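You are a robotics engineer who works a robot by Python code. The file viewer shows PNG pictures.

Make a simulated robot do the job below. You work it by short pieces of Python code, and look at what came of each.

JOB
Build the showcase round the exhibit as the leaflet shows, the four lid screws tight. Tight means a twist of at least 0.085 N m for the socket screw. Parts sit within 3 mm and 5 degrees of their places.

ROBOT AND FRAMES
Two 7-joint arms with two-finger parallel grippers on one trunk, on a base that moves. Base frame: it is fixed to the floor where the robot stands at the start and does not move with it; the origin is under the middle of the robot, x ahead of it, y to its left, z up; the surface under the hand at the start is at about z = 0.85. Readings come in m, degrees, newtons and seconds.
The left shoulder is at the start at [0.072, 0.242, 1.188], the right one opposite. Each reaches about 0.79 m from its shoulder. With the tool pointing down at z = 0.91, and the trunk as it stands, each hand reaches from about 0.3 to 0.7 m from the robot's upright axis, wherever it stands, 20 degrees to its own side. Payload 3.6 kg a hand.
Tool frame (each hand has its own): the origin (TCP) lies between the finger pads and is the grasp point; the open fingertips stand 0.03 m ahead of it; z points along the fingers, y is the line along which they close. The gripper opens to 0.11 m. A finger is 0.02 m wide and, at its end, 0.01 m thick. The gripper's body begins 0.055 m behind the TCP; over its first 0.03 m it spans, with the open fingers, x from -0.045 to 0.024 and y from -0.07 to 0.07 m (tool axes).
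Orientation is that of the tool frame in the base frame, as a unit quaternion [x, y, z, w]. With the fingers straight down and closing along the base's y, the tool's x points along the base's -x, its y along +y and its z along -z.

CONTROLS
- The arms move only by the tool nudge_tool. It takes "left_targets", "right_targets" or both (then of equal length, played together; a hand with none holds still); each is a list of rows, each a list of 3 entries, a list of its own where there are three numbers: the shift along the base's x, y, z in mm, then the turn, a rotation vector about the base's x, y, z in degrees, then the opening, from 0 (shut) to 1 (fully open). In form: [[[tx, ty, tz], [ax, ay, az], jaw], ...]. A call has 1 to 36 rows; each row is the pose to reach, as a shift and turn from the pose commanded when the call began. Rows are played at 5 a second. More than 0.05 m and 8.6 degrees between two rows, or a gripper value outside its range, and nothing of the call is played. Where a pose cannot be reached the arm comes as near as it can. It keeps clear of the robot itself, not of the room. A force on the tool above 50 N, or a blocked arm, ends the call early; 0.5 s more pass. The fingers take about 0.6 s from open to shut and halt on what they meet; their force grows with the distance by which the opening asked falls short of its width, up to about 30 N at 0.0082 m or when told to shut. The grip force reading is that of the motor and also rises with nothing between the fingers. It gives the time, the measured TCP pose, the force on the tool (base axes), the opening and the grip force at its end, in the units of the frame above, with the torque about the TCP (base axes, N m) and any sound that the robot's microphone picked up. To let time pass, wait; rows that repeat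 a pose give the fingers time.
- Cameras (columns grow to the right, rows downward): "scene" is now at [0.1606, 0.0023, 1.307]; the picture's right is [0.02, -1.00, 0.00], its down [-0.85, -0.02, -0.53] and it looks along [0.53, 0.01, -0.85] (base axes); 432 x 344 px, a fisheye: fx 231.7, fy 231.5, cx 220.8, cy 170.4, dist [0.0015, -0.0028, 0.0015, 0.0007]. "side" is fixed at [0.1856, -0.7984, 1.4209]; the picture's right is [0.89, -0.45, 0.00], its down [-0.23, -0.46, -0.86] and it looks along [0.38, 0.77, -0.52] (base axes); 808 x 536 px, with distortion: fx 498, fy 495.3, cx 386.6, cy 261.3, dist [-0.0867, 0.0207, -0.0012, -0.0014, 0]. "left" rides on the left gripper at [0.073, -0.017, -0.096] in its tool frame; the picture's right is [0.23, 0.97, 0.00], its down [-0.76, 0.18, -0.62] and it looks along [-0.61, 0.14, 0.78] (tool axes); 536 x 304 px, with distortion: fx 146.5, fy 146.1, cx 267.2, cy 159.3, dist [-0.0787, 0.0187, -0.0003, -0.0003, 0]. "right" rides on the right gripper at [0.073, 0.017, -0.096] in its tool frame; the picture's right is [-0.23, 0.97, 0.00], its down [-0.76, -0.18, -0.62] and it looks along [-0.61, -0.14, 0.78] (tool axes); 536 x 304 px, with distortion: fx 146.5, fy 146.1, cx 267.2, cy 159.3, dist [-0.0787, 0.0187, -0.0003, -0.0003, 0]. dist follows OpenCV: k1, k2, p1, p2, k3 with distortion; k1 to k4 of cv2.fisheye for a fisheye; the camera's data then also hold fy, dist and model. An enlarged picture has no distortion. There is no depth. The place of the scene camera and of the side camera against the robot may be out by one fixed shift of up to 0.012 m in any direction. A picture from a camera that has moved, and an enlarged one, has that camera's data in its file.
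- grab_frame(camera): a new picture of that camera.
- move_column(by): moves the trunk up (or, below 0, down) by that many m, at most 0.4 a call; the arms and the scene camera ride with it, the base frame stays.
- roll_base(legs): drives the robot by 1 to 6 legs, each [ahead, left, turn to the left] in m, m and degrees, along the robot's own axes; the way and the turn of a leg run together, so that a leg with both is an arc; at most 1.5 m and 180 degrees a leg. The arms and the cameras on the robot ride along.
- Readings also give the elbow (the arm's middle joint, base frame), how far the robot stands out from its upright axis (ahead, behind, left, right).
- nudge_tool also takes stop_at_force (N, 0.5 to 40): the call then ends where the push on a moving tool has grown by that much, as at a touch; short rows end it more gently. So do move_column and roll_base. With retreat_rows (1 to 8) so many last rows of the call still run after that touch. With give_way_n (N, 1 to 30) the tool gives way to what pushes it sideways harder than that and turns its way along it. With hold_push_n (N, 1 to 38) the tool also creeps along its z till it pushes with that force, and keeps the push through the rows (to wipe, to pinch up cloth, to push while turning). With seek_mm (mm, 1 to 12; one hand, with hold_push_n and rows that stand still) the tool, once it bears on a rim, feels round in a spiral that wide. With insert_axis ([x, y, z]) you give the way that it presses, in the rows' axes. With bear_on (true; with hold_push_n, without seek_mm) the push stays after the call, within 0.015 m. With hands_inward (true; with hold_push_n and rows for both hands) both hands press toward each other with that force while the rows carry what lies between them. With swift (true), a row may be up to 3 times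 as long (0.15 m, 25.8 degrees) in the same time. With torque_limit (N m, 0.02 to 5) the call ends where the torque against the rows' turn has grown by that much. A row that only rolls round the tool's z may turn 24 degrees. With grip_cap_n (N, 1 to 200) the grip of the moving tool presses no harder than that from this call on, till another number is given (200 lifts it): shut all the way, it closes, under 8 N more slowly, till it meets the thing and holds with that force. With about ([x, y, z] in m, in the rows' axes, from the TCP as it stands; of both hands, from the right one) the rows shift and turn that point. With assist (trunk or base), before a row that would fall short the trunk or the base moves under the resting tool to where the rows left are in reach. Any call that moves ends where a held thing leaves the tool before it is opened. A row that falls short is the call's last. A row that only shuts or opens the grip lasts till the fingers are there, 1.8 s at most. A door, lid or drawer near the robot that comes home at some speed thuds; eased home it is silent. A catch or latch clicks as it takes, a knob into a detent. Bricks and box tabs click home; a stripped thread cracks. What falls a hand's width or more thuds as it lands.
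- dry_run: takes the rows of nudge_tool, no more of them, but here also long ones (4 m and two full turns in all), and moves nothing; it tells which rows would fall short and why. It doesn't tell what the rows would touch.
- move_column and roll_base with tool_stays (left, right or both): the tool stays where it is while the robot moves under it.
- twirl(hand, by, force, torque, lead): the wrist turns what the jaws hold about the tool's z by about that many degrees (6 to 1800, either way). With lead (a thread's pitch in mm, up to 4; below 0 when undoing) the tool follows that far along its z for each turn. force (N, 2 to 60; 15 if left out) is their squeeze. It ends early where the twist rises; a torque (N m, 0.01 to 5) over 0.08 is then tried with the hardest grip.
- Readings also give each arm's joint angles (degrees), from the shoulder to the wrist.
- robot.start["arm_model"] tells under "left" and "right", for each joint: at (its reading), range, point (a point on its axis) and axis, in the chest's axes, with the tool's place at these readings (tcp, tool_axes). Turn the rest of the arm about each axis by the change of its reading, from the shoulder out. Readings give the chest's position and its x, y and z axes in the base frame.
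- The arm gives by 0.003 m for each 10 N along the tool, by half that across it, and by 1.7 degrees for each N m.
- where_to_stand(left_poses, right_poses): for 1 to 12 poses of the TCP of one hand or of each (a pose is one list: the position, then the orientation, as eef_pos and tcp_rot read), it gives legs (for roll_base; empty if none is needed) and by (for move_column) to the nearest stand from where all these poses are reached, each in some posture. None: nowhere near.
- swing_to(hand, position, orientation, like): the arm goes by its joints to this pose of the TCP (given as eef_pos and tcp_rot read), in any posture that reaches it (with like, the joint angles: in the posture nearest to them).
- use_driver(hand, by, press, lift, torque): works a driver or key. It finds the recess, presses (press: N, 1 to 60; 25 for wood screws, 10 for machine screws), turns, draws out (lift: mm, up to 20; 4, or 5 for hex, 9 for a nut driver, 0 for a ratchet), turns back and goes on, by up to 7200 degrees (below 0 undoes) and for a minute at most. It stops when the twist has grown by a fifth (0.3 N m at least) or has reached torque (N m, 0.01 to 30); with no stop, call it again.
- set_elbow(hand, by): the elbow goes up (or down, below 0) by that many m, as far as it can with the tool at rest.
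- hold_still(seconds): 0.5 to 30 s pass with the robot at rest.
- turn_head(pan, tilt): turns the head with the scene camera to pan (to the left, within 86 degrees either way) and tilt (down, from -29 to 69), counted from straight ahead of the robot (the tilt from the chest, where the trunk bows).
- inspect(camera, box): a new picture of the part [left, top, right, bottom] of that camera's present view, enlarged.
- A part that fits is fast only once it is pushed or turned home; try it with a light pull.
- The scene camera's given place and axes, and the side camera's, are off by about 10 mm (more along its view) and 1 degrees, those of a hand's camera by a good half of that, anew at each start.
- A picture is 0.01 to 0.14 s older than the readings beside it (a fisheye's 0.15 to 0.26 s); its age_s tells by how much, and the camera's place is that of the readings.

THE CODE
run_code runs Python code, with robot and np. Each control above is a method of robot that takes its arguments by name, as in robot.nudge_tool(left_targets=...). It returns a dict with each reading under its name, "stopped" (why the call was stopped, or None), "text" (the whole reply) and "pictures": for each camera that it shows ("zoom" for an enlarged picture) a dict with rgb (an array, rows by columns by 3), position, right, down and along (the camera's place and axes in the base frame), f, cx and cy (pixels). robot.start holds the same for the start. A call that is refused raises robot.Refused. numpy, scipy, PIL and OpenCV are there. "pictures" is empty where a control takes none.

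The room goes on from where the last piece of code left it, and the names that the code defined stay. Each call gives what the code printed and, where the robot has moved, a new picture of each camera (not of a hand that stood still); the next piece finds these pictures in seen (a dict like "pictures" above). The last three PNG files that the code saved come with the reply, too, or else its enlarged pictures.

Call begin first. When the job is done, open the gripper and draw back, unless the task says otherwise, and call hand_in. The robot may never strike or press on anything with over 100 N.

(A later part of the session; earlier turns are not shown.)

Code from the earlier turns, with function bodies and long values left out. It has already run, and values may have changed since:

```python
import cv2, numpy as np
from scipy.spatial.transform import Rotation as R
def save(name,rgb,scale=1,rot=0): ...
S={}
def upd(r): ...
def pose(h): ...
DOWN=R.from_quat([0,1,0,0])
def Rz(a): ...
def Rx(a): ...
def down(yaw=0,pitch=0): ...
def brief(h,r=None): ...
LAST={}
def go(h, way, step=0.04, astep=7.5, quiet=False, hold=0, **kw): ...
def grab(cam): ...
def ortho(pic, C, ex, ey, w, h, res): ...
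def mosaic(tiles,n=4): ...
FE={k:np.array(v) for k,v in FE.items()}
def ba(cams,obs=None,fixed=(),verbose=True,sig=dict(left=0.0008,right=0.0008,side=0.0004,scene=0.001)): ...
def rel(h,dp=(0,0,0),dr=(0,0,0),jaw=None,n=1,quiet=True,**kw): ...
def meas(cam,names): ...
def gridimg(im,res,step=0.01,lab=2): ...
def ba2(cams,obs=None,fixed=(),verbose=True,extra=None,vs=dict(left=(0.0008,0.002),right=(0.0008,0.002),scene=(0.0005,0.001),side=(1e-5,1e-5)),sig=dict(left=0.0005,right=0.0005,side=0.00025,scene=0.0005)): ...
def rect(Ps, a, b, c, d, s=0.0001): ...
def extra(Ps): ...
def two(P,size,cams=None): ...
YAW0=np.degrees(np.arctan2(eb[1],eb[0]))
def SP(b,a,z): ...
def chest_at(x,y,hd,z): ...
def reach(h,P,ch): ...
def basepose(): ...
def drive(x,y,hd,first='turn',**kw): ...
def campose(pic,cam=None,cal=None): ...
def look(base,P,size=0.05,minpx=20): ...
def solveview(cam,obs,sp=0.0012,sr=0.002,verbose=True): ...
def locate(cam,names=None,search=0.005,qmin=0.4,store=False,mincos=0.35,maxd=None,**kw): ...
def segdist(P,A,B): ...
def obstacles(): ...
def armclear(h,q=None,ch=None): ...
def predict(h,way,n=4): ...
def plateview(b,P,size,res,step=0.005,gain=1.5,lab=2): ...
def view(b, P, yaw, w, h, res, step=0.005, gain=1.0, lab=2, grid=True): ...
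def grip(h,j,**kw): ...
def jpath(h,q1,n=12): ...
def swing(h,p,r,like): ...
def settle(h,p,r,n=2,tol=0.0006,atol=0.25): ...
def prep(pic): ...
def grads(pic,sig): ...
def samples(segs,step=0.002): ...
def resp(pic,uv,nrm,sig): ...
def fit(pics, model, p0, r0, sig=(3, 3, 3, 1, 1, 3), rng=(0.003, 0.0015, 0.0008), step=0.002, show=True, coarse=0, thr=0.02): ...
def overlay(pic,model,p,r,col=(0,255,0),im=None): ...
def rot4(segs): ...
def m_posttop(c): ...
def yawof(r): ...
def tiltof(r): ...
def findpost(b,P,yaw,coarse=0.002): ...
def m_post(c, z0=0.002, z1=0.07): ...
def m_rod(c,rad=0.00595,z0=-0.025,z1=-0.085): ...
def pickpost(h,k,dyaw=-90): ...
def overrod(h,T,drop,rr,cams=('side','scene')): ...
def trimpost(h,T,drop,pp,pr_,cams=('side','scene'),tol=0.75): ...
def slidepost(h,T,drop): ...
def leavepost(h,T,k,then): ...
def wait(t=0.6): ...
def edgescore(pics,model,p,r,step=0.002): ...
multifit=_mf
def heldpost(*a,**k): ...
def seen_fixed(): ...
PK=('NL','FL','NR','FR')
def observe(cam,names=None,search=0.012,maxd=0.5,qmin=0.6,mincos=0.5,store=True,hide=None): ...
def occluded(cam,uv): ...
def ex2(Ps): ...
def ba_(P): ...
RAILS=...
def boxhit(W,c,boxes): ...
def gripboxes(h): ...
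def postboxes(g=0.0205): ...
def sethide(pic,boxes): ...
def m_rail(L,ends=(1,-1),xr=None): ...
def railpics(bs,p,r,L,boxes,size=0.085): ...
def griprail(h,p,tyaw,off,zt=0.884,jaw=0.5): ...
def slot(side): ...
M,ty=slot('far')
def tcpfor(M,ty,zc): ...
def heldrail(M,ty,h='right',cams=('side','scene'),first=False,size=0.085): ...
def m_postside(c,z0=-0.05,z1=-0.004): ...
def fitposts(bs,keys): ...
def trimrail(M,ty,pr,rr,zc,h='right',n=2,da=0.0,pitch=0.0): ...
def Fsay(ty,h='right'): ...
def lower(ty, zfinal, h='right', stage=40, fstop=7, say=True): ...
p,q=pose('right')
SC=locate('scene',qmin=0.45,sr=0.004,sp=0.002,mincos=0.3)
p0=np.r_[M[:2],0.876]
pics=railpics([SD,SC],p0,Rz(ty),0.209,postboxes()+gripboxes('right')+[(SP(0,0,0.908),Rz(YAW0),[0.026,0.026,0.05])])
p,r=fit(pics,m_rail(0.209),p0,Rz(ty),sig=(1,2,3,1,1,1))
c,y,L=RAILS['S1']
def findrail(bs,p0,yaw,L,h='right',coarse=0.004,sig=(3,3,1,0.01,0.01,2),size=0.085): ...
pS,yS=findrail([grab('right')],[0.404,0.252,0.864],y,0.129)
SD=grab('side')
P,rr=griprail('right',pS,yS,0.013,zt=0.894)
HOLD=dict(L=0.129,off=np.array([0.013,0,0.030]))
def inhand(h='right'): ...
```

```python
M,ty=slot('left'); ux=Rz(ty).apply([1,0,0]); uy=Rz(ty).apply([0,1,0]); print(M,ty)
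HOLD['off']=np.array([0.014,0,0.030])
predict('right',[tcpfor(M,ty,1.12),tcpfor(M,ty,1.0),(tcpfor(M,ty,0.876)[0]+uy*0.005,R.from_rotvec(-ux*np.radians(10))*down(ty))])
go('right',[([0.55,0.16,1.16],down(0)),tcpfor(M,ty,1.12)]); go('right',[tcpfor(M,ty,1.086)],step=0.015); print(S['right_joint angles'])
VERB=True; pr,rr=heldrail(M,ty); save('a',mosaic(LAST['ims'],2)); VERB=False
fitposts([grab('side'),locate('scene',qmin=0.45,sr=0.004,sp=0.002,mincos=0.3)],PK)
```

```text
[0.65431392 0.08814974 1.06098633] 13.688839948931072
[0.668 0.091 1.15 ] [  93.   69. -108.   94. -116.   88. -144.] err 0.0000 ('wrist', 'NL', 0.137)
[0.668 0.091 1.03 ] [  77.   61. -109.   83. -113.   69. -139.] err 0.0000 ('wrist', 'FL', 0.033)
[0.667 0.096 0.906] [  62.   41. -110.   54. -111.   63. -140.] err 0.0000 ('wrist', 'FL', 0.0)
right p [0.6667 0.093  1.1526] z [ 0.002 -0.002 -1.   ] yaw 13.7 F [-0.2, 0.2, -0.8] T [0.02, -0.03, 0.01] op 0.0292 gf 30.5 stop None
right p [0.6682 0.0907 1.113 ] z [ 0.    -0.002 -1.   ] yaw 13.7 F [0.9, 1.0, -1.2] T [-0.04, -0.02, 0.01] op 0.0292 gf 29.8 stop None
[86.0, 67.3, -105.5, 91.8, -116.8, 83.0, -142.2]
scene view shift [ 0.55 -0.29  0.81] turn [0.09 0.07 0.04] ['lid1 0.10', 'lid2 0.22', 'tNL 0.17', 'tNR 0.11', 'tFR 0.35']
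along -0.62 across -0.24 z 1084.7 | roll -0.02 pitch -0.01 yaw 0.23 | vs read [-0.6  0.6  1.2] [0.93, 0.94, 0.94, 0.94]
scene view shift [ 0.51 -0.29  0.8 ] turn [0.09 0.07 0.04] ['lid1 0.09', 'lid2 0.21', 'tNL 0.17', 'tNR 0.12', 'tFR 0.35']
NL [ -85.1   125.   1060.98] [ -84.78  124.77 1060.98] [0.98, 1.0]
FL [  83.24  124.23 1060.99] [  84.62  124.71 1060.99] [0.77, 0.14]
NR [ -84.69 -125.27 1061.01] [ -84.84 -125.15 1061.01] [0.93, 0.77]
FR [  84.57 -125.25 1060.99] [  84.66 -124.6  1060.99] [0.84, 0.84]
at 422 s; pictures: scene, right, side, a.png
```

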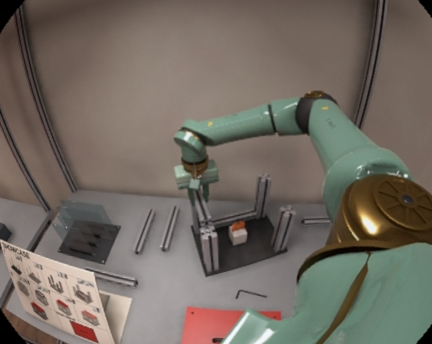

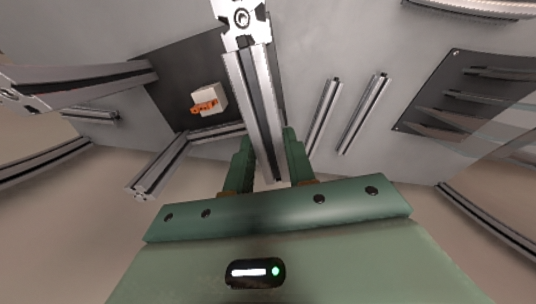

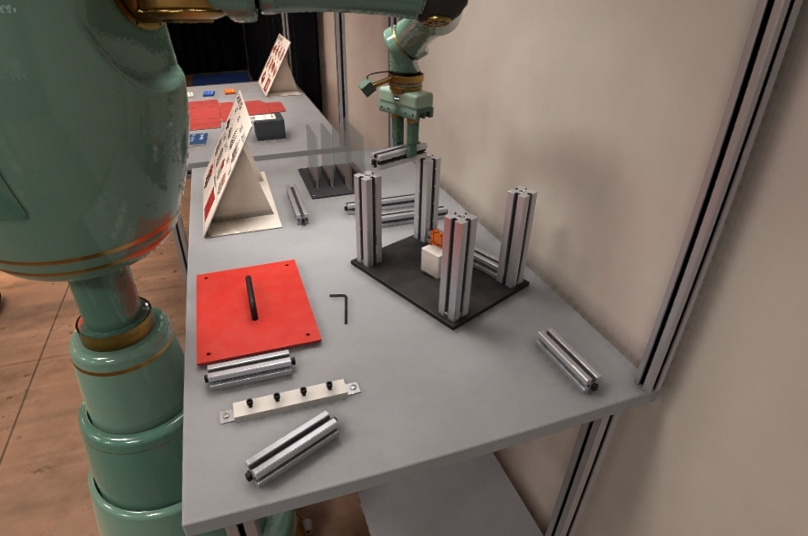

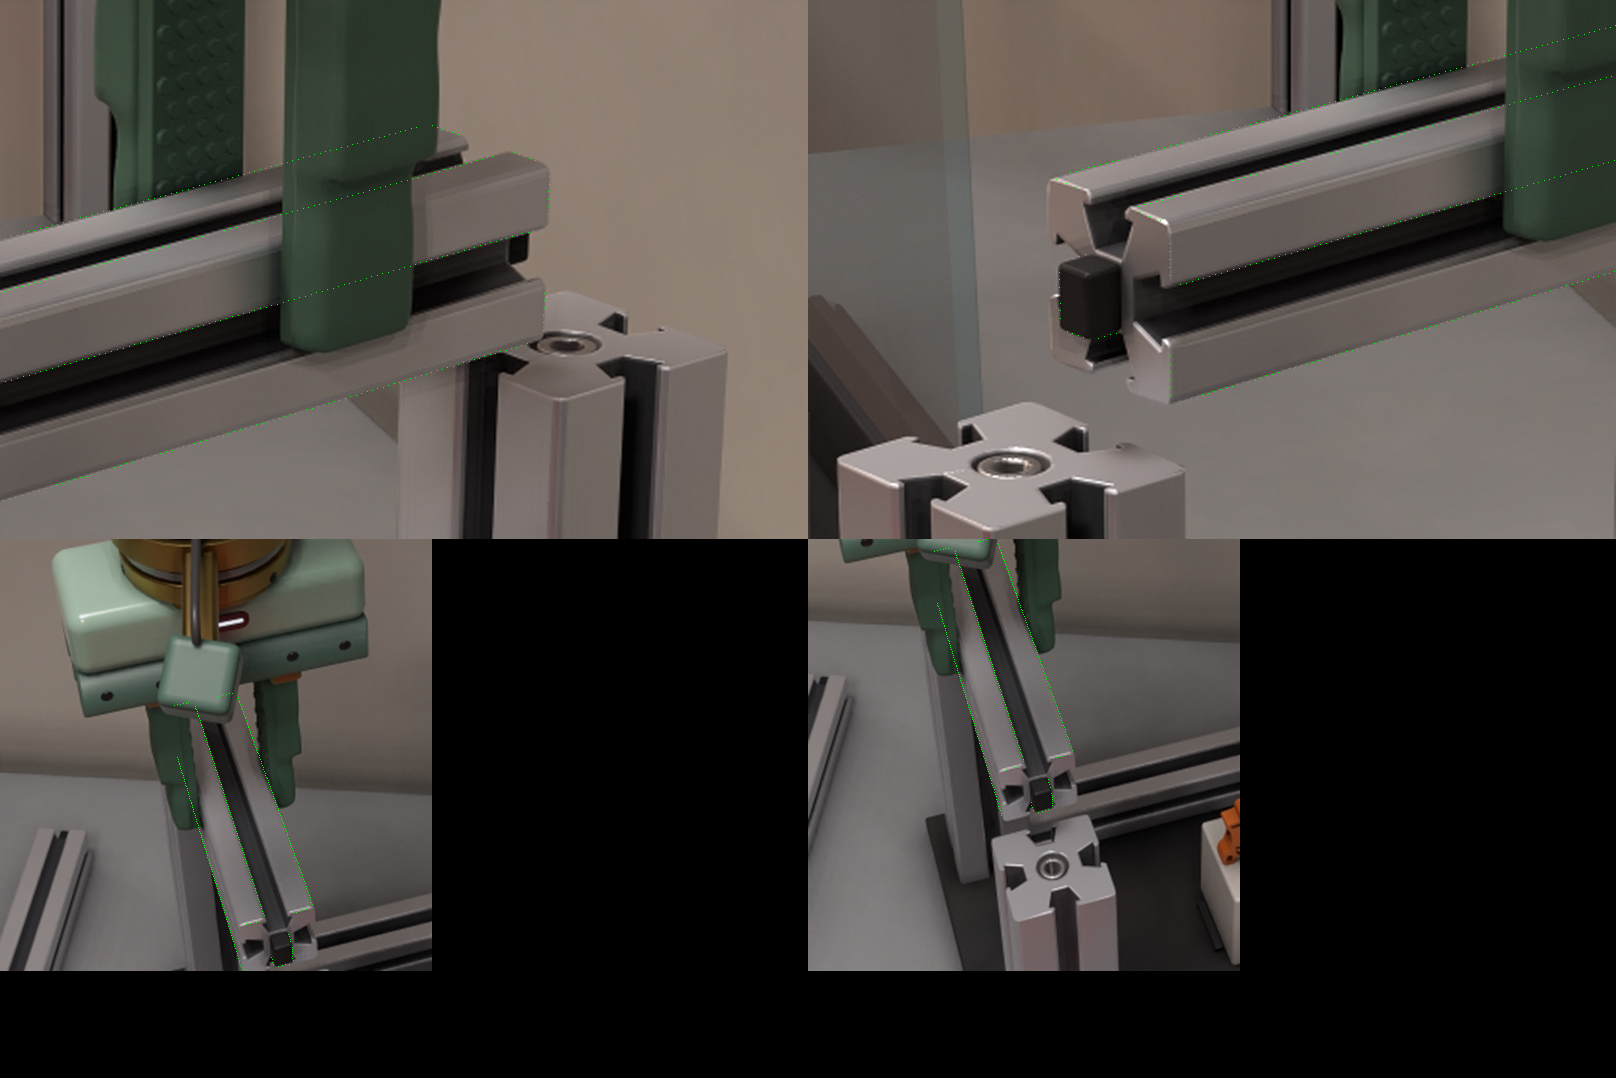

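```python
FE['tFR']=SP(0.0846,-0.1252,1.061)
def enterrail(M,ty,pr,rr,h='right',sgn=1,cams=('side','scene')):
    L=HOLD['L']; th=np.degrees(0.0035/(L/2)); F=Rz(ty); ux=F.apply([1,0,0]); uy=F.apply([0,1,0]); loc=lambda p:F.inv().apply(p-M)*1000
    trimrail(M,ty,pr,rr,1.083,h,da=-0.0018*sgn,pitch=th*sgn); pr,rr=heldrail(M,ty,h,cams); e=loc(pr)
    rel(h,ux*(-1.5*sgn-e[0])-uy*e[1]+[0,0,(1.0747-pr[2])*1000],n=8,stop_at_force=3); st=S['stopped']; pr,rr=heldrail(M,ty,h,cams); e=loc(pr)
    if pr[2]>1.0765: print('stuck at dip',st); return False,pr,rr
    rel(h,ux*(sgn*(0.8+10*np.sin(np.radians(th)))-e[0])-uy*e[1],n=2); Fsay(ty,h)
    pit=np.degrees((F.inv()*rr).as_rotvec())[1]; dr=-uy*pit; ab=pose(h)[1].apply(HOLD['off'])+ux*sgn*L/2+[0,0,-0.012]
    rel(h,-(R.from_rotvec(np.radians(dr)).apply(ab)-ab)*1000,dr,n=6,stop_at_force=4); st=S['stopped']; Fsay(ty,h); pr,rr=heldrail(M,ty,h,cams)
    pit=np.degrees((F.inv()*rr).as_rotvec())[1]; hi=pr[2]-0.015+abs(np.radians(pit))*L/2
    print('highest lower corner',round((hi-1.061)*1000,1),st); return hi<1.0595,pr,rr
def tongues(M,ty,pr,rr,h='right',cams=('side','scene'),zc=1.055):
    F=Rz(ty); ux=F.apply([1,0,0]); uy=F.apply([0,1,0]); loc=lambda p:F.inv().apply(p-M)*1000
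    for i in range(3):
        e=loc(pr); dr=np.degrees((F*rr.inv()).as_rotvec()); 
        if i and abs(e[1])<0.45 and abs(dr[2])<0.25: break
        dr=dr*(np.linalg.norm(dr)>0.25); ab=pose(h)[1].apply(HOLD['off'])
        rel(h,-ux*e[0]*(i==0)-uy*e[1]+[0,0,(1.069-pr[2])*1000]-(R.from_rotvec(np.radians(dr)).apply(ab)-ab)*1000,dr,n=2); pr,rr=heldrail(M,ty,h,cams)
    rel(h,(0,0,(zc-pr[2])*1000),n=14,stop_at_force=4); st=S['stopped']; Fsay(ty,h); pr,rr=heldrail(M,ty,h,cams); print(st)
    return pr[2]<1.063,pr,rr
ok,pr,rr=enterrail(M,ty,pr,rr)
if ok: ok,pr,rr=tongues(M,ty,pr,rr)
print(ok); save('a',mosaic(LAST['ims'],2))
```

```text
along -1.52 across 0.03 z 1083.5 | roll 0.26 pitch 3.29 yaw 0.16 | vs read [-0.6  0.   0.9] [0.93, 0.91, 0.93, 0.93]
along -1.26 across -0.02 z 1074.0 | roll 0.22 pitch 3.25 yaw 0.09 | vs read [-0.2  0.8 -0.3] [0.95, 0.96, 0.91, 0.91]
F along/across/up [-0.38  0.25 -1.27] T [-0.02  0.   -0.05]
F along/across/up [-0.15 -0.47 -0.98] T [-0.01 -0.02 -0.02]
along -0.19 across 0.81 z 1071.1 | roll 0.27 pitch 0.15 yaw 0.09 | vs read [-1.6  0.7  0.6] [0.92, 0.94, 0.9, 0.91]
highest lower corner -4.7 None
along 0.32 across -0.09 z 1068.6 | roll 0.29 pitch 0.18 yaw 0.07 | vs read [-0.6  0.6  0.2] [0.94, 0.91, 0.91, 0.91]
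F along/across/up [-0.87  1.14 -0.85] T [ 0.    0.06 -0.05]
along 0.56 across -0.47 z 1055.4 | roll 0.11 pitch -0.39 yaw -0.03 | vs read [-0.5  0.7  0.5] [0.91, 0.95, 0.91, 0.91]
None
True
at 436 s; pictures: scene, right, side, a.png
```

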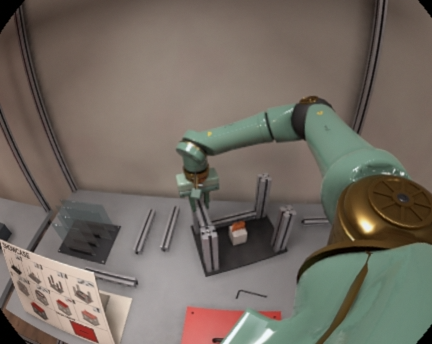

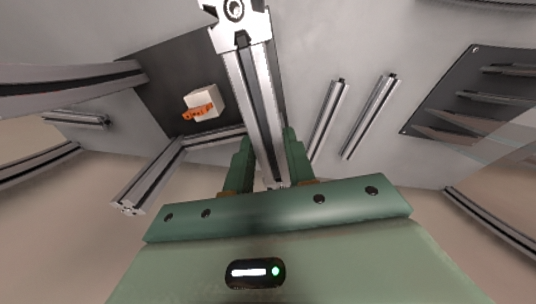

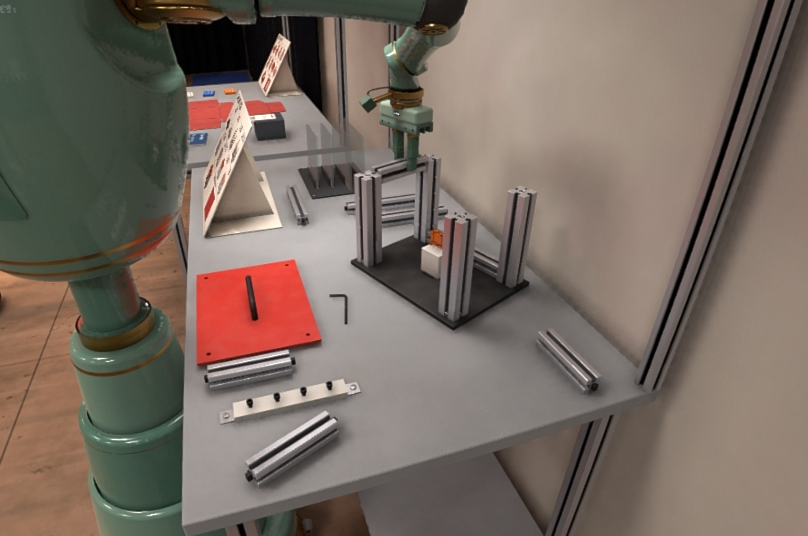

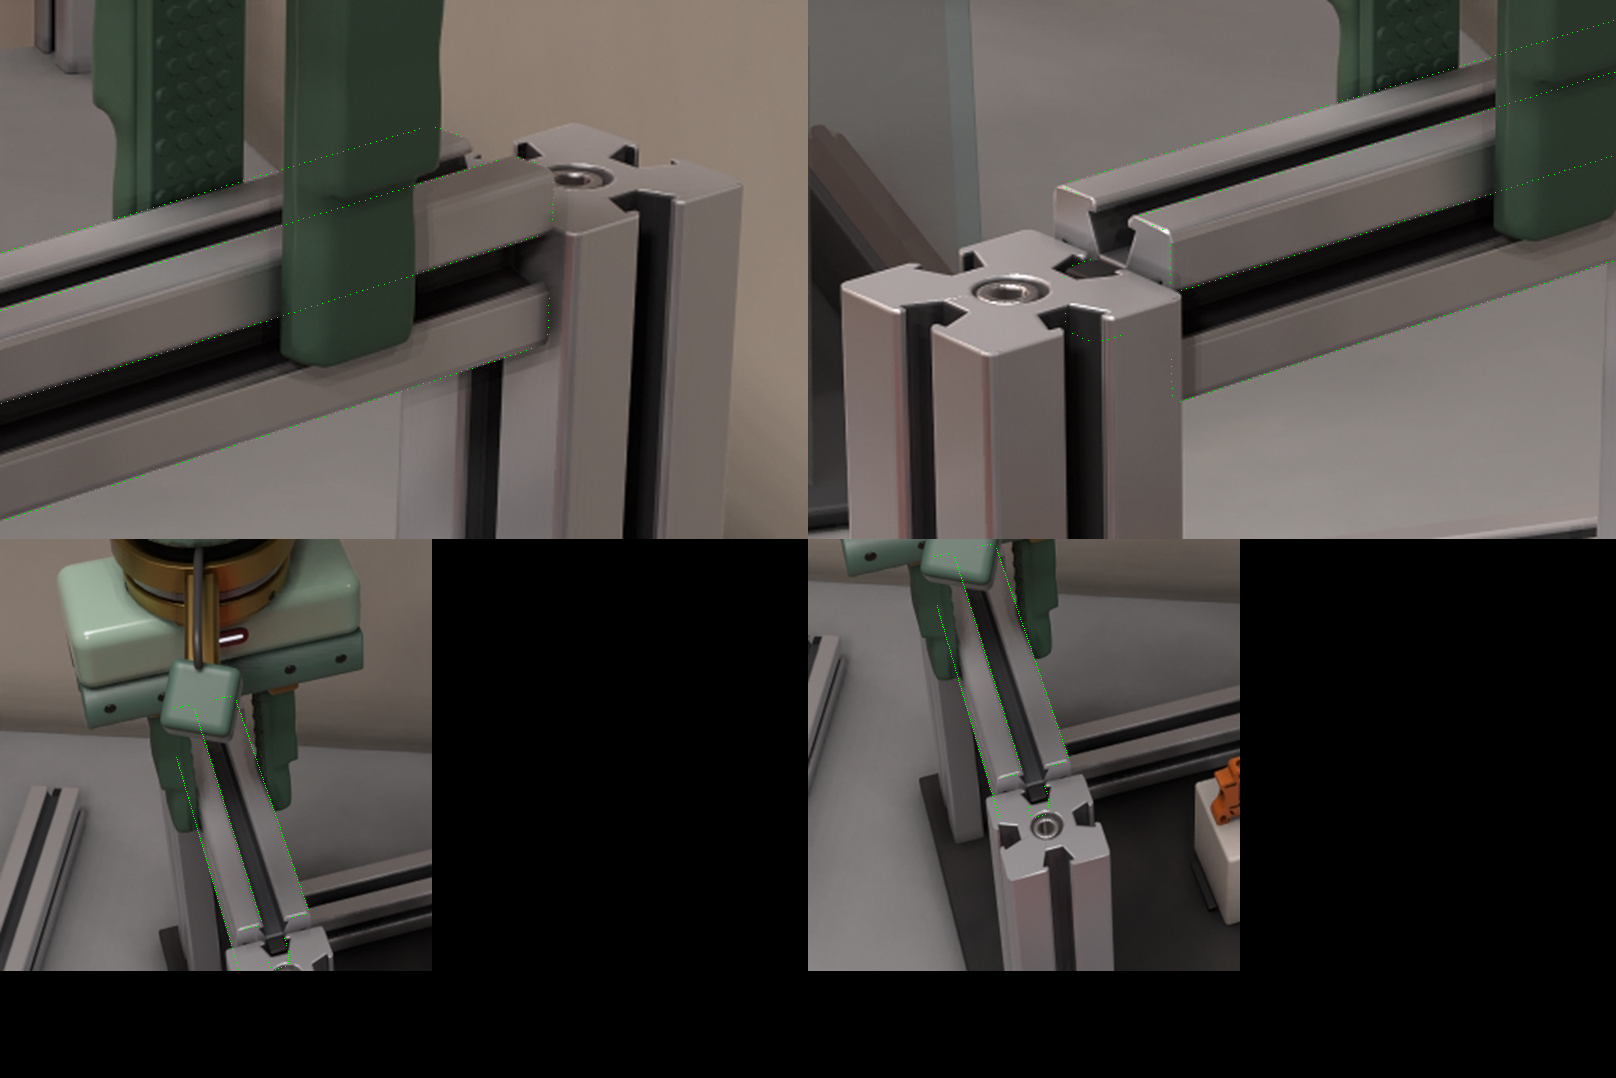

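```python
def lowerto(z,h='right',stage=40,fstop=6):
    for i in range(12):
        wait(0.6); f=np.array(S[h+'_mean force']); left=(pose(h)[0][2]-z)*1000
        if left<2: return True
        d=np.clip(f[:2]*0.25,-1,1)*(np.abs(f[:2])>1.0); dz=min(stage,left); rel(h,(d[0],d[1],-dz),n=max(3,int(dz/3)),stop_at_force=fstop)
        print('z %.4f'%pose(h)[0][2],'F before',np.round(f,1),S[h+'_joint angles'],'STOP' if S['stopped'] else '')
        if S['stopped'] or 'out of reach' in LAST['r']['text']: print(LAST['r']['text']); return False
print(lowerto(1.008)); wait(0.5)
SD=grab('side'); SC=grab('scene'); p,q=pose('right')
z=look(SD,p+q.apply([0.02,0,-0.07]),0.2)
save('a',gridimg(ortho(z,np.r_[M[:2],1.061],ux,[0,0,1],0.24,0.18,0.00022),0.00022,0.005,4)); save('b',look(SC,FE['tNL']+[0,0,0.02],0.12)['rgb'],2)
```

```text
z 1.0440 F before [-1.   1.1 -1. ] [76.3, 62.8, -105.0, 84.8, -115.2, 72.1, -139.2] 
z 1.0079 F before [-1.2 -0.1 -1. ] [71.4, 59.8, -104.7, 80.0, -114.0, 66.8, -138.5] 
True
at 443 s; pictures: scene, right, side, a.png, b.png
```

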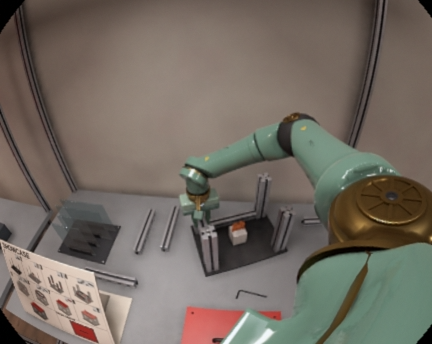

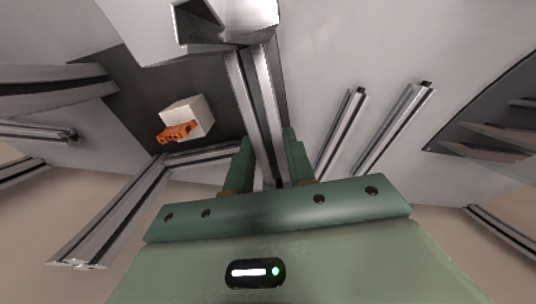

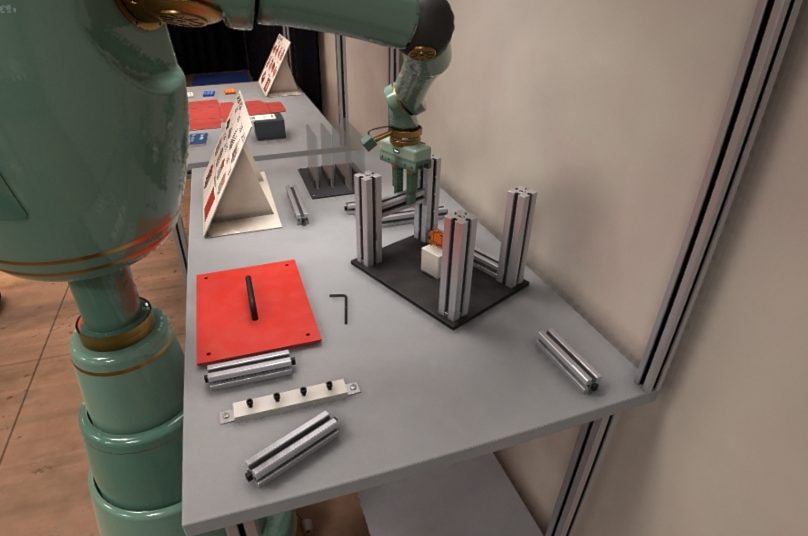

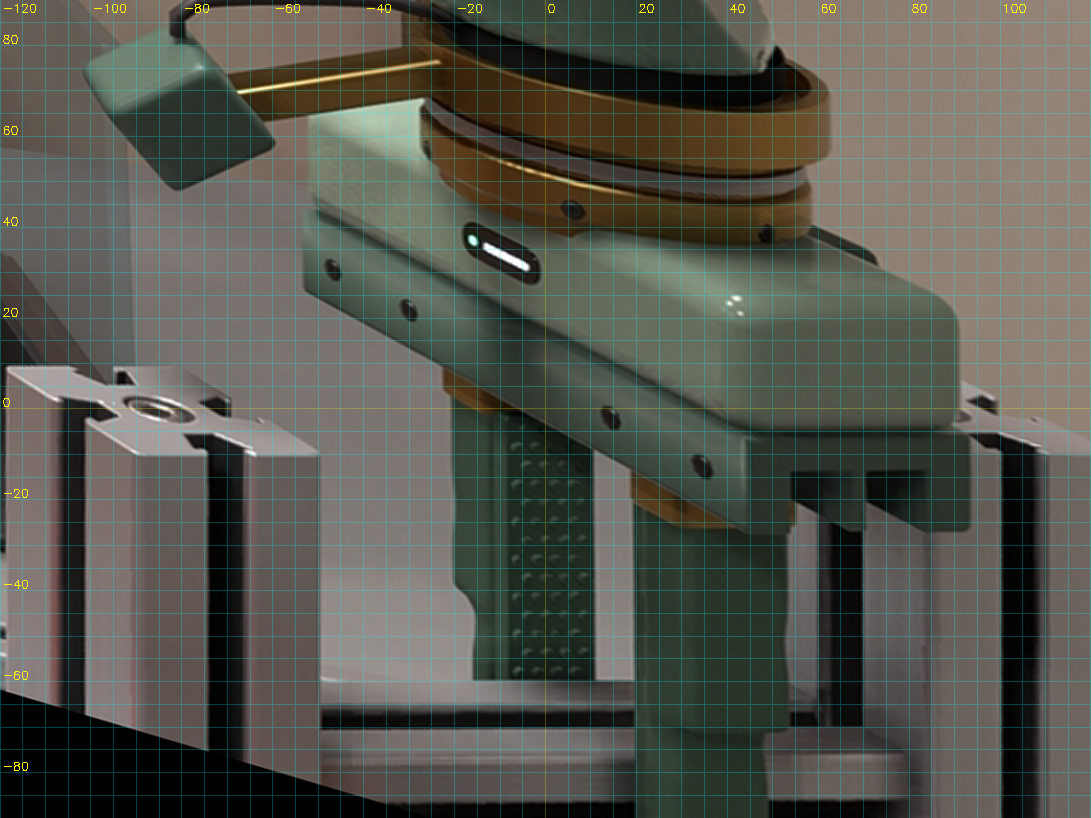

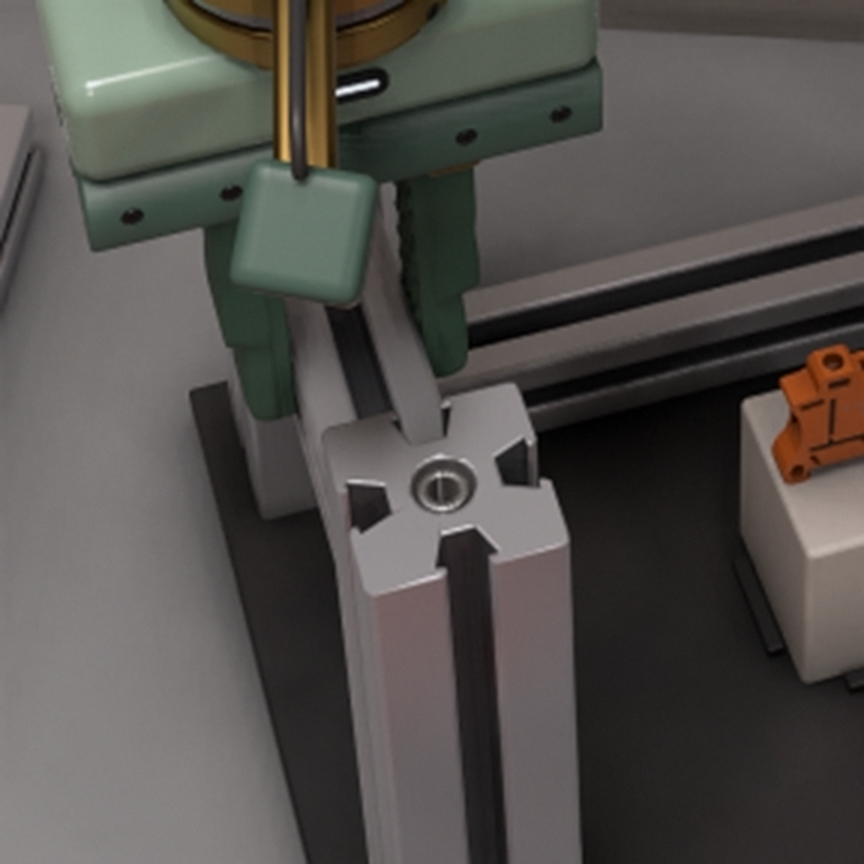

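```python
def rollrail(ty,phi,h='right',n=5,**kw):
    ux=Rz(ty).apply([1,0,0]); dr=ux*phi; ab=pose(h)[1].apply(HOLD['off'])
    return rel(h,-(R.from_rotvec(np.radians(dr)).apply(ab)-ab)*1000,dr,n=n,quiet=False,**kw)
grip('right',0,grip_cap_n=7); Fsay(ty)
rollrail(ty,-5,stop_at_force=5); Fsay(ty)
rollrail(ty,-4,stop_at_force=5); Fsay(ty)
print(lowerto(0.978)); wait(0.5); brief('right')
SD=grab('side'); SC=grab('scene'); b=grab('right')
c,_=campose(b); print('lens in showcase frame',ba_(c))
save('a',look(SD,FE['tNL']+[0,0,0.01],0.12)['rgb']); save('b',look(SC,FE['tNL']+[0,0,0.0],0.12)['rgb'],2)
```

```text
right p [0.6689 0.0917 1.0083] z [ 0.006  0.001 -1.   ] yaw 13.7 F [-0.7, -0.7, -0.5] T [0.01, 0.03, 0.01] op 0.0297 gf 7.4 stop None
F along/across/up [-1.18 -0.57 -1.46] T [0.   0.06 0.03]
right p [0.6691 0.0943 1.0084] z [ 0.028 -0.087 -0.996] yaw 13.5 F [0.1, 0.3, -1.4] T [0.03, -0.04, 0.0] op 0.0297 gf 7.6 stop None
F along/across/up [-0.16 -0.11 -1.23] T [ 0.02 -0.    0.  ]
right p [0.6683 0.0967 1.0071] z [ 0.044 -0.149 -0.988] yaw 13.4 F [-0.4, 0.4, -1.1] T [0.13, 0.15, 0.07] op 0.0297 gf 7.7 stop None
F along/across/up [-0.78  0.17 -1.85] T [0.18 0.02 0.06]
z 1.0071 F before [-0.9 -0.4 -1.4] [74.4, 54.1, -108.9, 76.9, -119.3, 75.7, -136.8] STOP
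clock: 450.6
left_eef_pos: [0.0781, 0.6132, 1.3103]
left_tcp_rot: [0.089, 0.996, -0.001, 0.001]
left_wrist_force: [-0.2, 0.2, 0.3]
left_torque: [-0.03, -0.02, 0.01]
left_opening: 0.1101
left_grasp_force: 0.1
left_joint angles: [97.5, 61.0, -85.0, 96.2, 137.9, -124.4, 19.1]
left_elbow: [-0.1899, 0.5132, 1.4469]
right_eef_pos: [0.6684, 0.0969, 1.0071]
right_tcp_rot: [-0.117, 0.99, -0.078, 0.014]
right_wrist_force: [-0.4, -0.7, -1.0]
right_torque: [0.11, 0.03, 0.01]
right_opening: 0.0297
right_grasp_force: 7.7
right_joint angles: [74.4, 54.1, -108.9, 76.9, -119.3, 75.7, -136.8]
right_elbow: [0.5711, -0.0973, 1.3552]
right joints allow a turn about the tool's z of: [330.0, -40.0]
trunk travel left (down, up): [-0.538, 0.225]
robot x, y, heading: [0.0608, 0.0356, 49.9]
stands out: [0.515, 0.306, 0.567, 0.547]
chest position: [0.0679, 0.0438, 1.4235]
chest axes: [[0.6423, 0.7662, -0.0178], [-0.7664, 0.6424, -0.0001], [0.0113, 0.0137, 0.9998]]
head pan, tilt: [-53.9, 38.0]
stopped in row 2 (right hand): the force on the tool changed by as much as was asked; the commanded pose now lies on the row's line, as far along as the tool got
False
right p [0.6684 0.0969 1.0071] z [ 0.044 -0.151 -0.987] yaw 13.4 F [-0.6, 0.4, -2.5] T [0.17, -0.01, -0.07] op 0.0297 gf 7.4 stop None
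lens in showcase frame [ -60.31  158.84 1102.82]
at 451 s; pictures: scene, right, side, a.png, b.png
```

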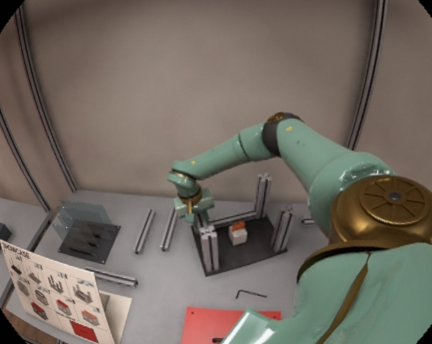

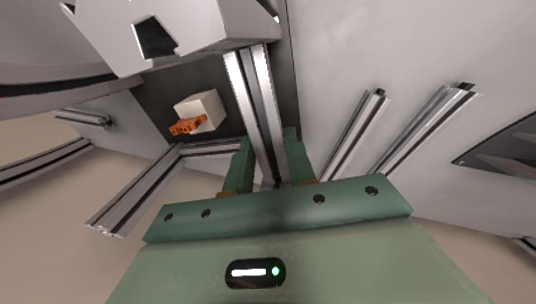

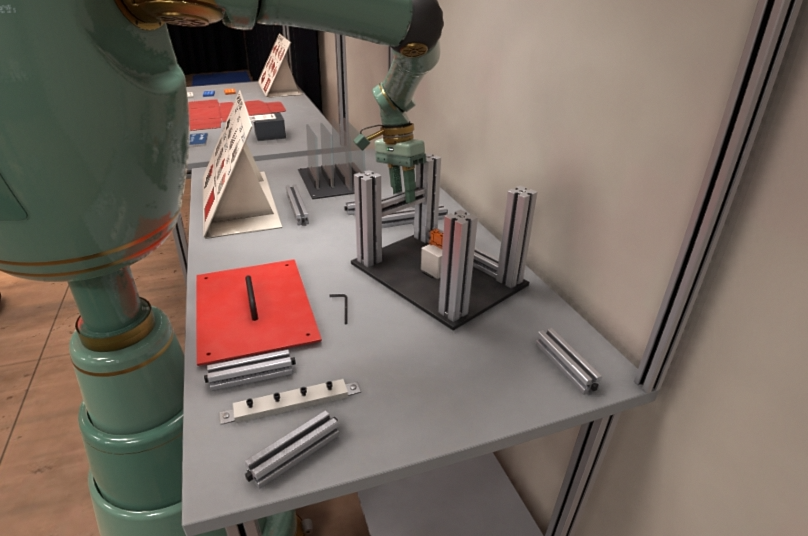

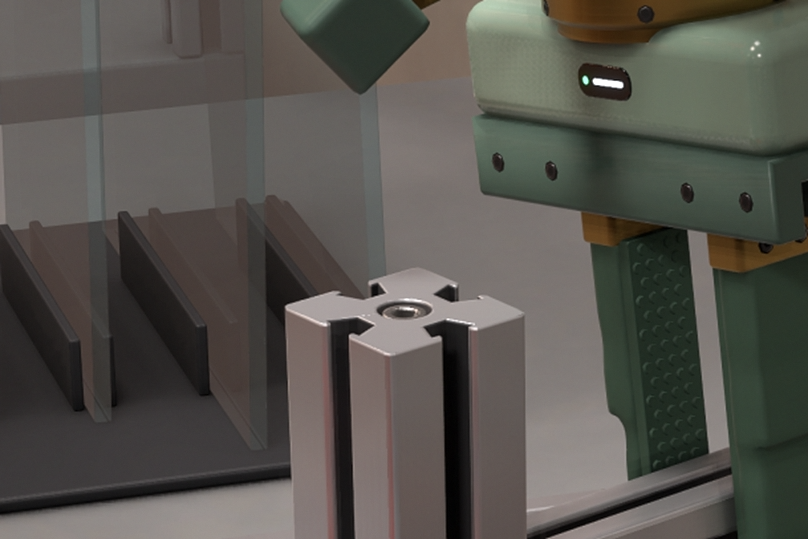

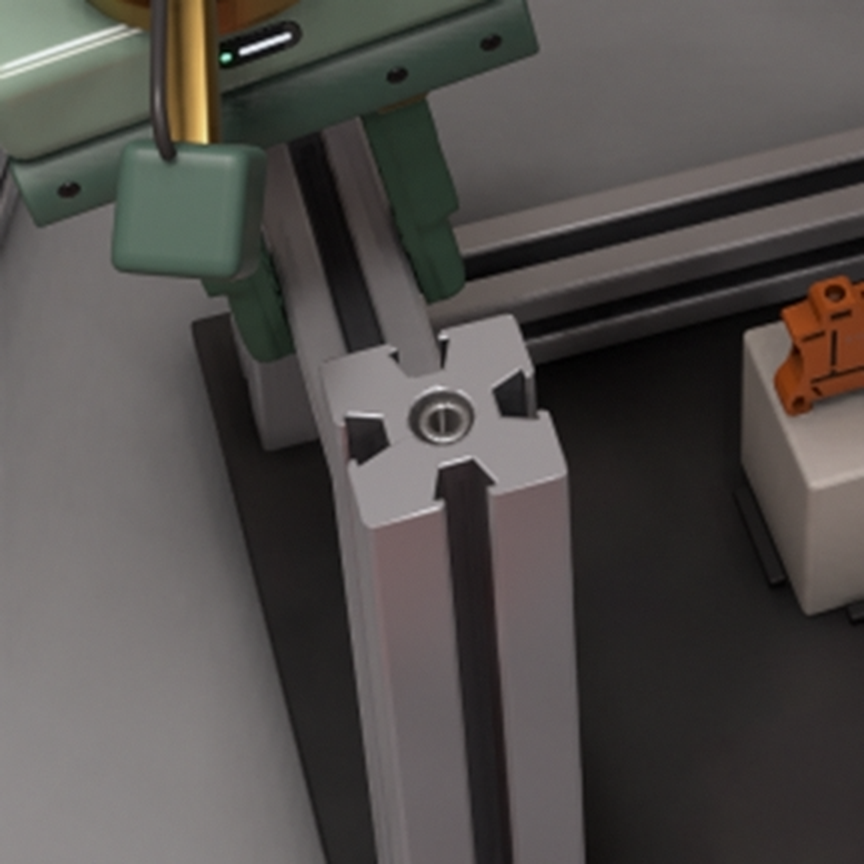

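```python
def Tsay(ty,h='right',n=4):
    Ts=[];Fs=[]
    for i in range(n):
        wait(0.5); Ts.append(S[h+'_torque']); Fs.append(S[h+'_mean force'])
    F=Rz(ty).inv(); print('F',np.round(F.apply(np.mean(Fs,0)),2),'T',np.round(F.apply(np.mean(Ts,0)),3),'op',S[h+'_opening'],'gf',S[h+'_grasp_force'])
Tsay(ty)
grip('right',0,grip_cap_n=3); Tsay(ty)
rollrail(ty,-4.5,stop_at_force=5); Tsay(ty)
rollrail(ty,3,stop_at_force=5); Tsay(ty)
b=grab('right'); c,_=campose(b); print('lens in showcase frame',ba_(c))
SC=grab('scene'); save('b',look(SC,np.r_[M[:2],0.99],0.12)['rgb'],2)
```

```text
F [-0.48  1.14 -1.85] T [ 0.159 -0.003  0.02 ] op 0.0297 gf 7.4
right p [0.6686 0.0966 1.0072] z [ 0.04  -0.152 -0.988] yaw 13.5 F [-1.0, -0.2, -0.9] T [0.09, 0.05, -0.02] op 0.0297 gf 4.1 stop None
F [-1.13 -0.27 -1.44] T [ 0.07   0.024 -0.007] op 0.0298 gf 4.5
right p [0.6682 0.0992 1.0078] z [ 0.06  -0.231 -0.971] yaw 13.6 F [0.0, -1.4, -0.8] T [0.05, 0.02, -0.06] op 0.0313 gf 4.4 stop None
F [-0.65 -0.93 -0.94] T [ 0.081 -0.004 -0.017] op 0.0314 gf 4.4
right p [0.6681 0.0972 1.0085] z [ 0.046 -0.183 -0.982] yaw 13.6 F [-0.2, -0.7, -0.3] T [0.0, 0.01, 0.0] op 0.0311 gf 3.8 stop None
F [-0.84 -0.51 -1.56] T [ 0.025  0.038 -0.007] op 0.031 gf 3.4
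lens in showcase frame [ -59.87  162.78 1102.67]
at 463 s; pictures: scene, side, b.png
```

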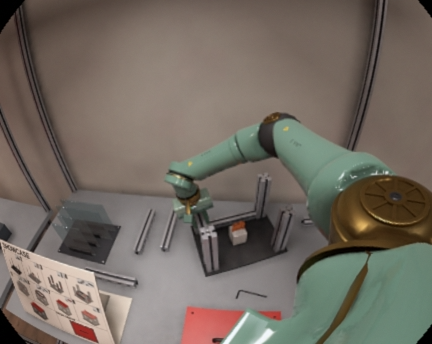

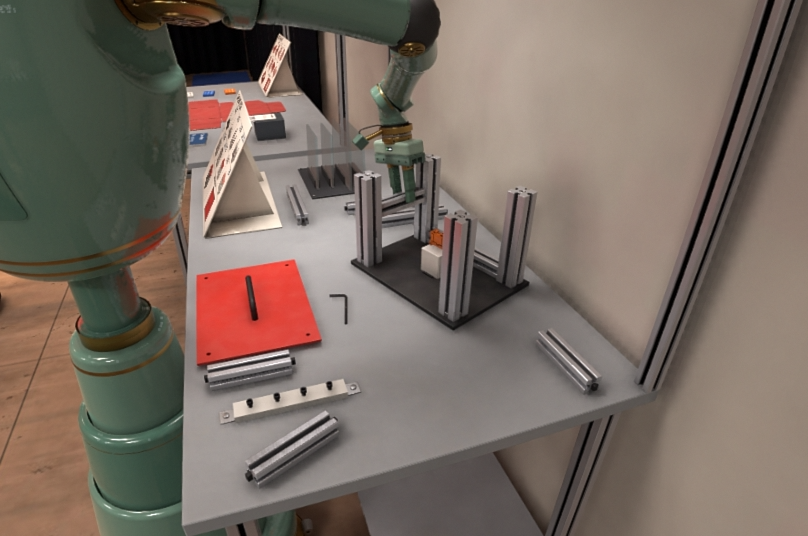

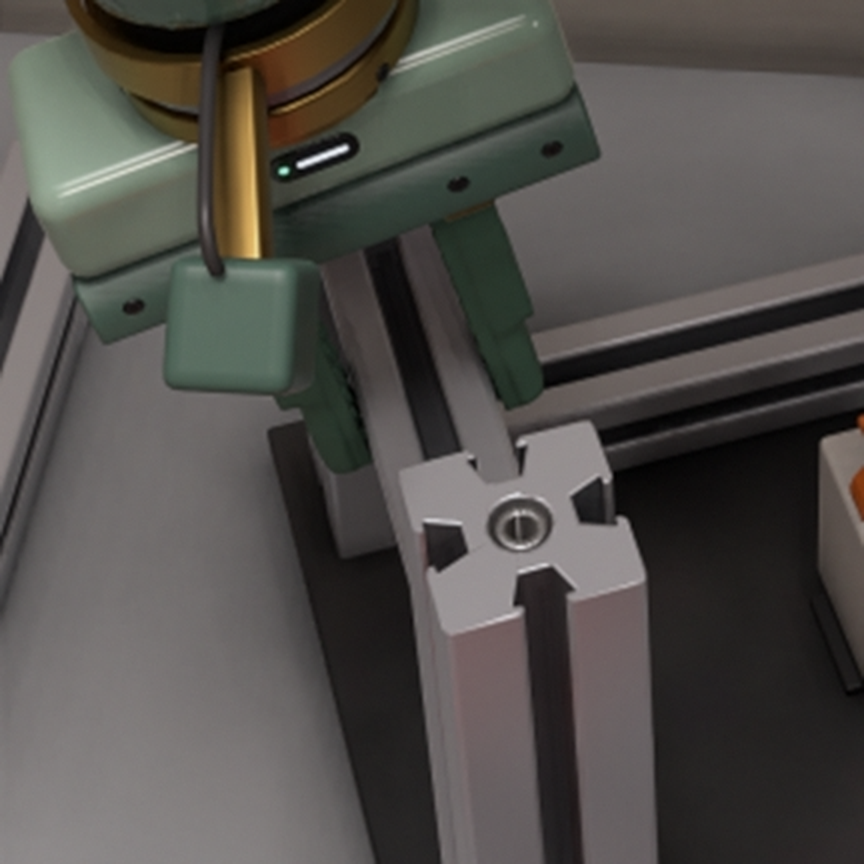

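```python
ok=lowerto(0.972,stage=18); Tsay(ty,n=2)
SD=grab('side'); SC=grab('scene')
save('a',look(SD,FE['tNL']+[0.04,0.02,0.01],0.16)['rgb']); save('b',look(SC,FE['tNL']+[0,0,0.0],0.12)['rgb'],2)
```

```text
z 1.0013 F before [-1.1 -1.1 -2.2] [74.0, 52.3, -109.6, 74.7, -119.5, 76.6, -137.4] STOP
clock: 464.6
left_eef_pos: [0.0783, 0.6132, 1.3103]
left_tcp_rot: [0.089, 0.996, -0.001, 0.001]
left_wrist_force: [-0.1, 0.5, 0.2]
left_torque: [-0.01, 0.03, -0.04]
left_opening: 0.1101
left_grasp_force: 0.0
left_joint angles: [97.5, 61.0, -85.0, 96.2, 137.9, -124.4, 19.1]
left_elbow: [-0.1899, 0.5132, 1.4469]
right_eef_pos: [0.6692, 0.0959, 1.0013]
right_tcp_rot: [-0.119, 0.988, -0.093, 0.012]
right_wrist_force: [0.1, -0.6, -3.2]
right_torque: [0.08, 0.05, -0.02]
right_opening: 0.0307
right_grasp_force: 3.9
right_joint angles: [74.0, 52.3, -109.6, 74.7, -119.5, 76.6, -137.4]
right_elbow: [0.5706, -0.0919, 1.3532]
right joints allow a turn about the tool's z of: [330.0, -40.0]
trunk travel left (down, up): [-0.538, 0.225]
robot x, y, heading: [0.0608, 0.0356, 49.9]
stands out: [0.516, 0.306, 0.567, 0.541]
chest position: [0.0682, 0.0438, 1.4234]
chest axes: [[0.6422, 0.7663, -0.0179], [-0.7665, 0.6423, 0.0001], [0.0116, 0.0137, 0.9998]]
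head pan, tilt: [-53.9, 38.0]
stopped in row 4 (right hand): the force on the tool changed by as much as was asked; the commanded pose now lies on the row's line, as far along as the tool got
F [ 0.73 -1.1  -1.06] T [ 0.056 -0.003  0.01 ] op 0.0312 gf 2.9
at 466 s; pictures: scene, right, side, a.png, b.png
```

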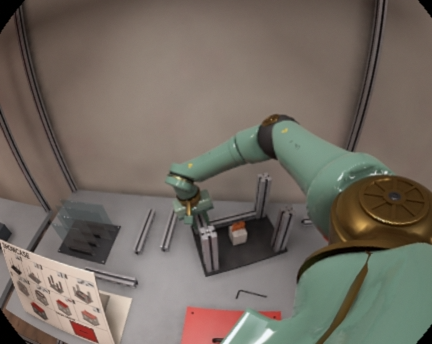

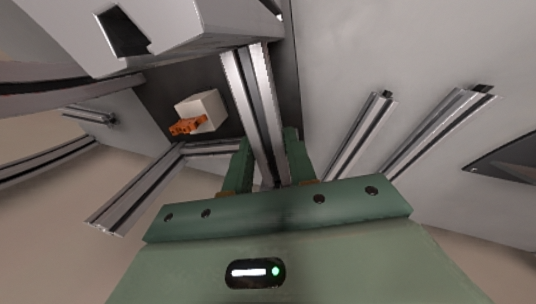

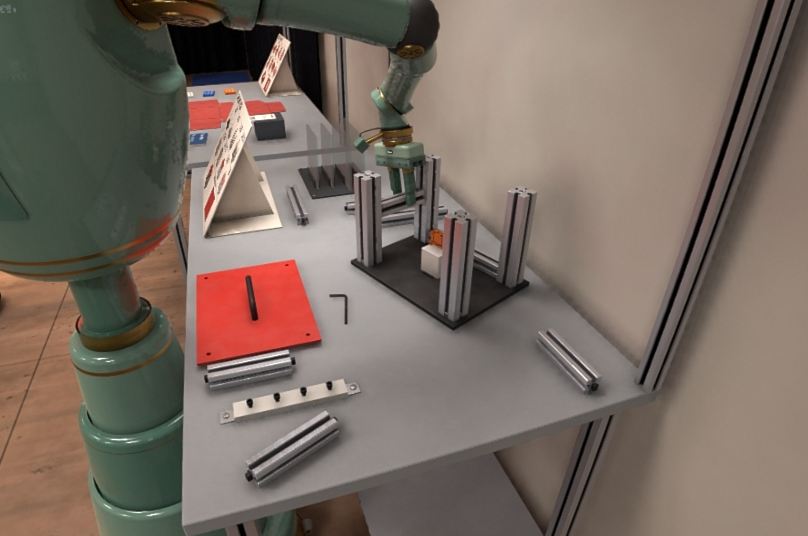

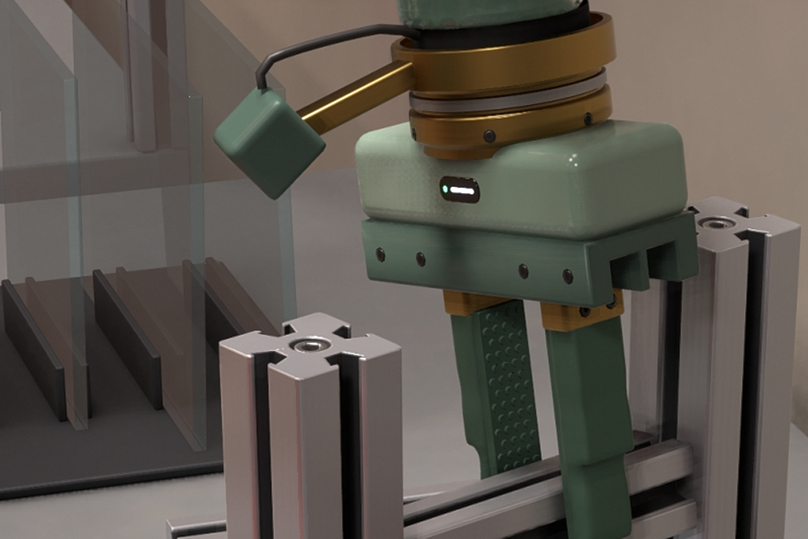

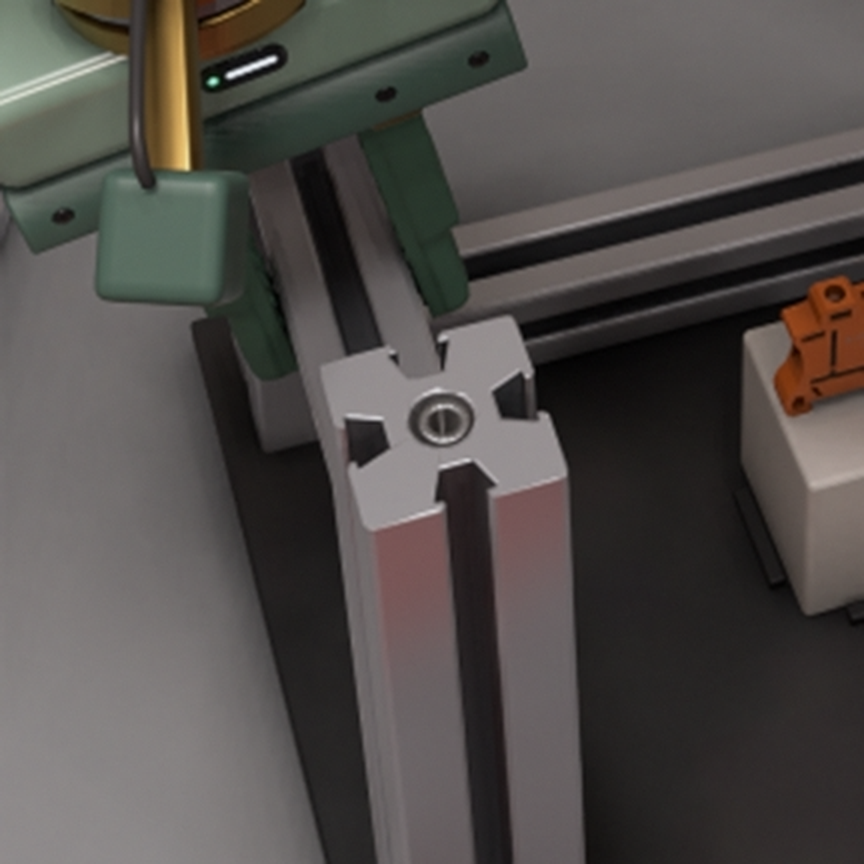

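```python
def railnow(M,ty,z0,L,cams=('side','scene'),rolls=(0,-4,-8),zs=(-4,0,4,8),h='right'):
    bs=[grab(c) if c=='side' else locate(c,qmin=0.45,sr=0.004,sp=0.002,verbose=False,mincos=0.3) for c in cams]
    p0=np.r_[M[:2],z0]; pics=railpics(bs,p0,Rz(ty),L,gripboxes(h)+postboxes()); best=None
    for ro in rolls:
        p,r=multifit(pics,m_rail(L),p0,Rz(ty)*Rx(ro),[np.array([0,0,d/1000]) for d in zs],sig=(0.5,0.7,3,3,1,0.4),rng=(0.002,0.001,0.0007))
        if best is None or sum(LAST['fitq'])>sum(best[2]): best=(p,r,LAST['fitq'],LAST['ims'])
    p,r,q,LAST['ims']=best; F=Rz(ty); print('rail along/across',np.round(F.inv().apply(p-M)[:2]*1000,2),'z',round(p[2]*1000,1),'roll/pitch/yaw',np.round(np.degrees((F.inv()*r).as_rotvec()),2),q); return p,r
p,r=railnow(M,ty,0.972,0.129); save('a',mosaic(LAST['ims'],2)); print(pose('right')[0][2]-p[2])
```

```text
rail along/across [0.   0.62] z 977.3 roll/pitch/yaw [-7.16  0.68  0.1 ] [0.9, 0.92, 0.99, 0.99]
0.024025773940926087
at 466 s; pictures: a.png
```

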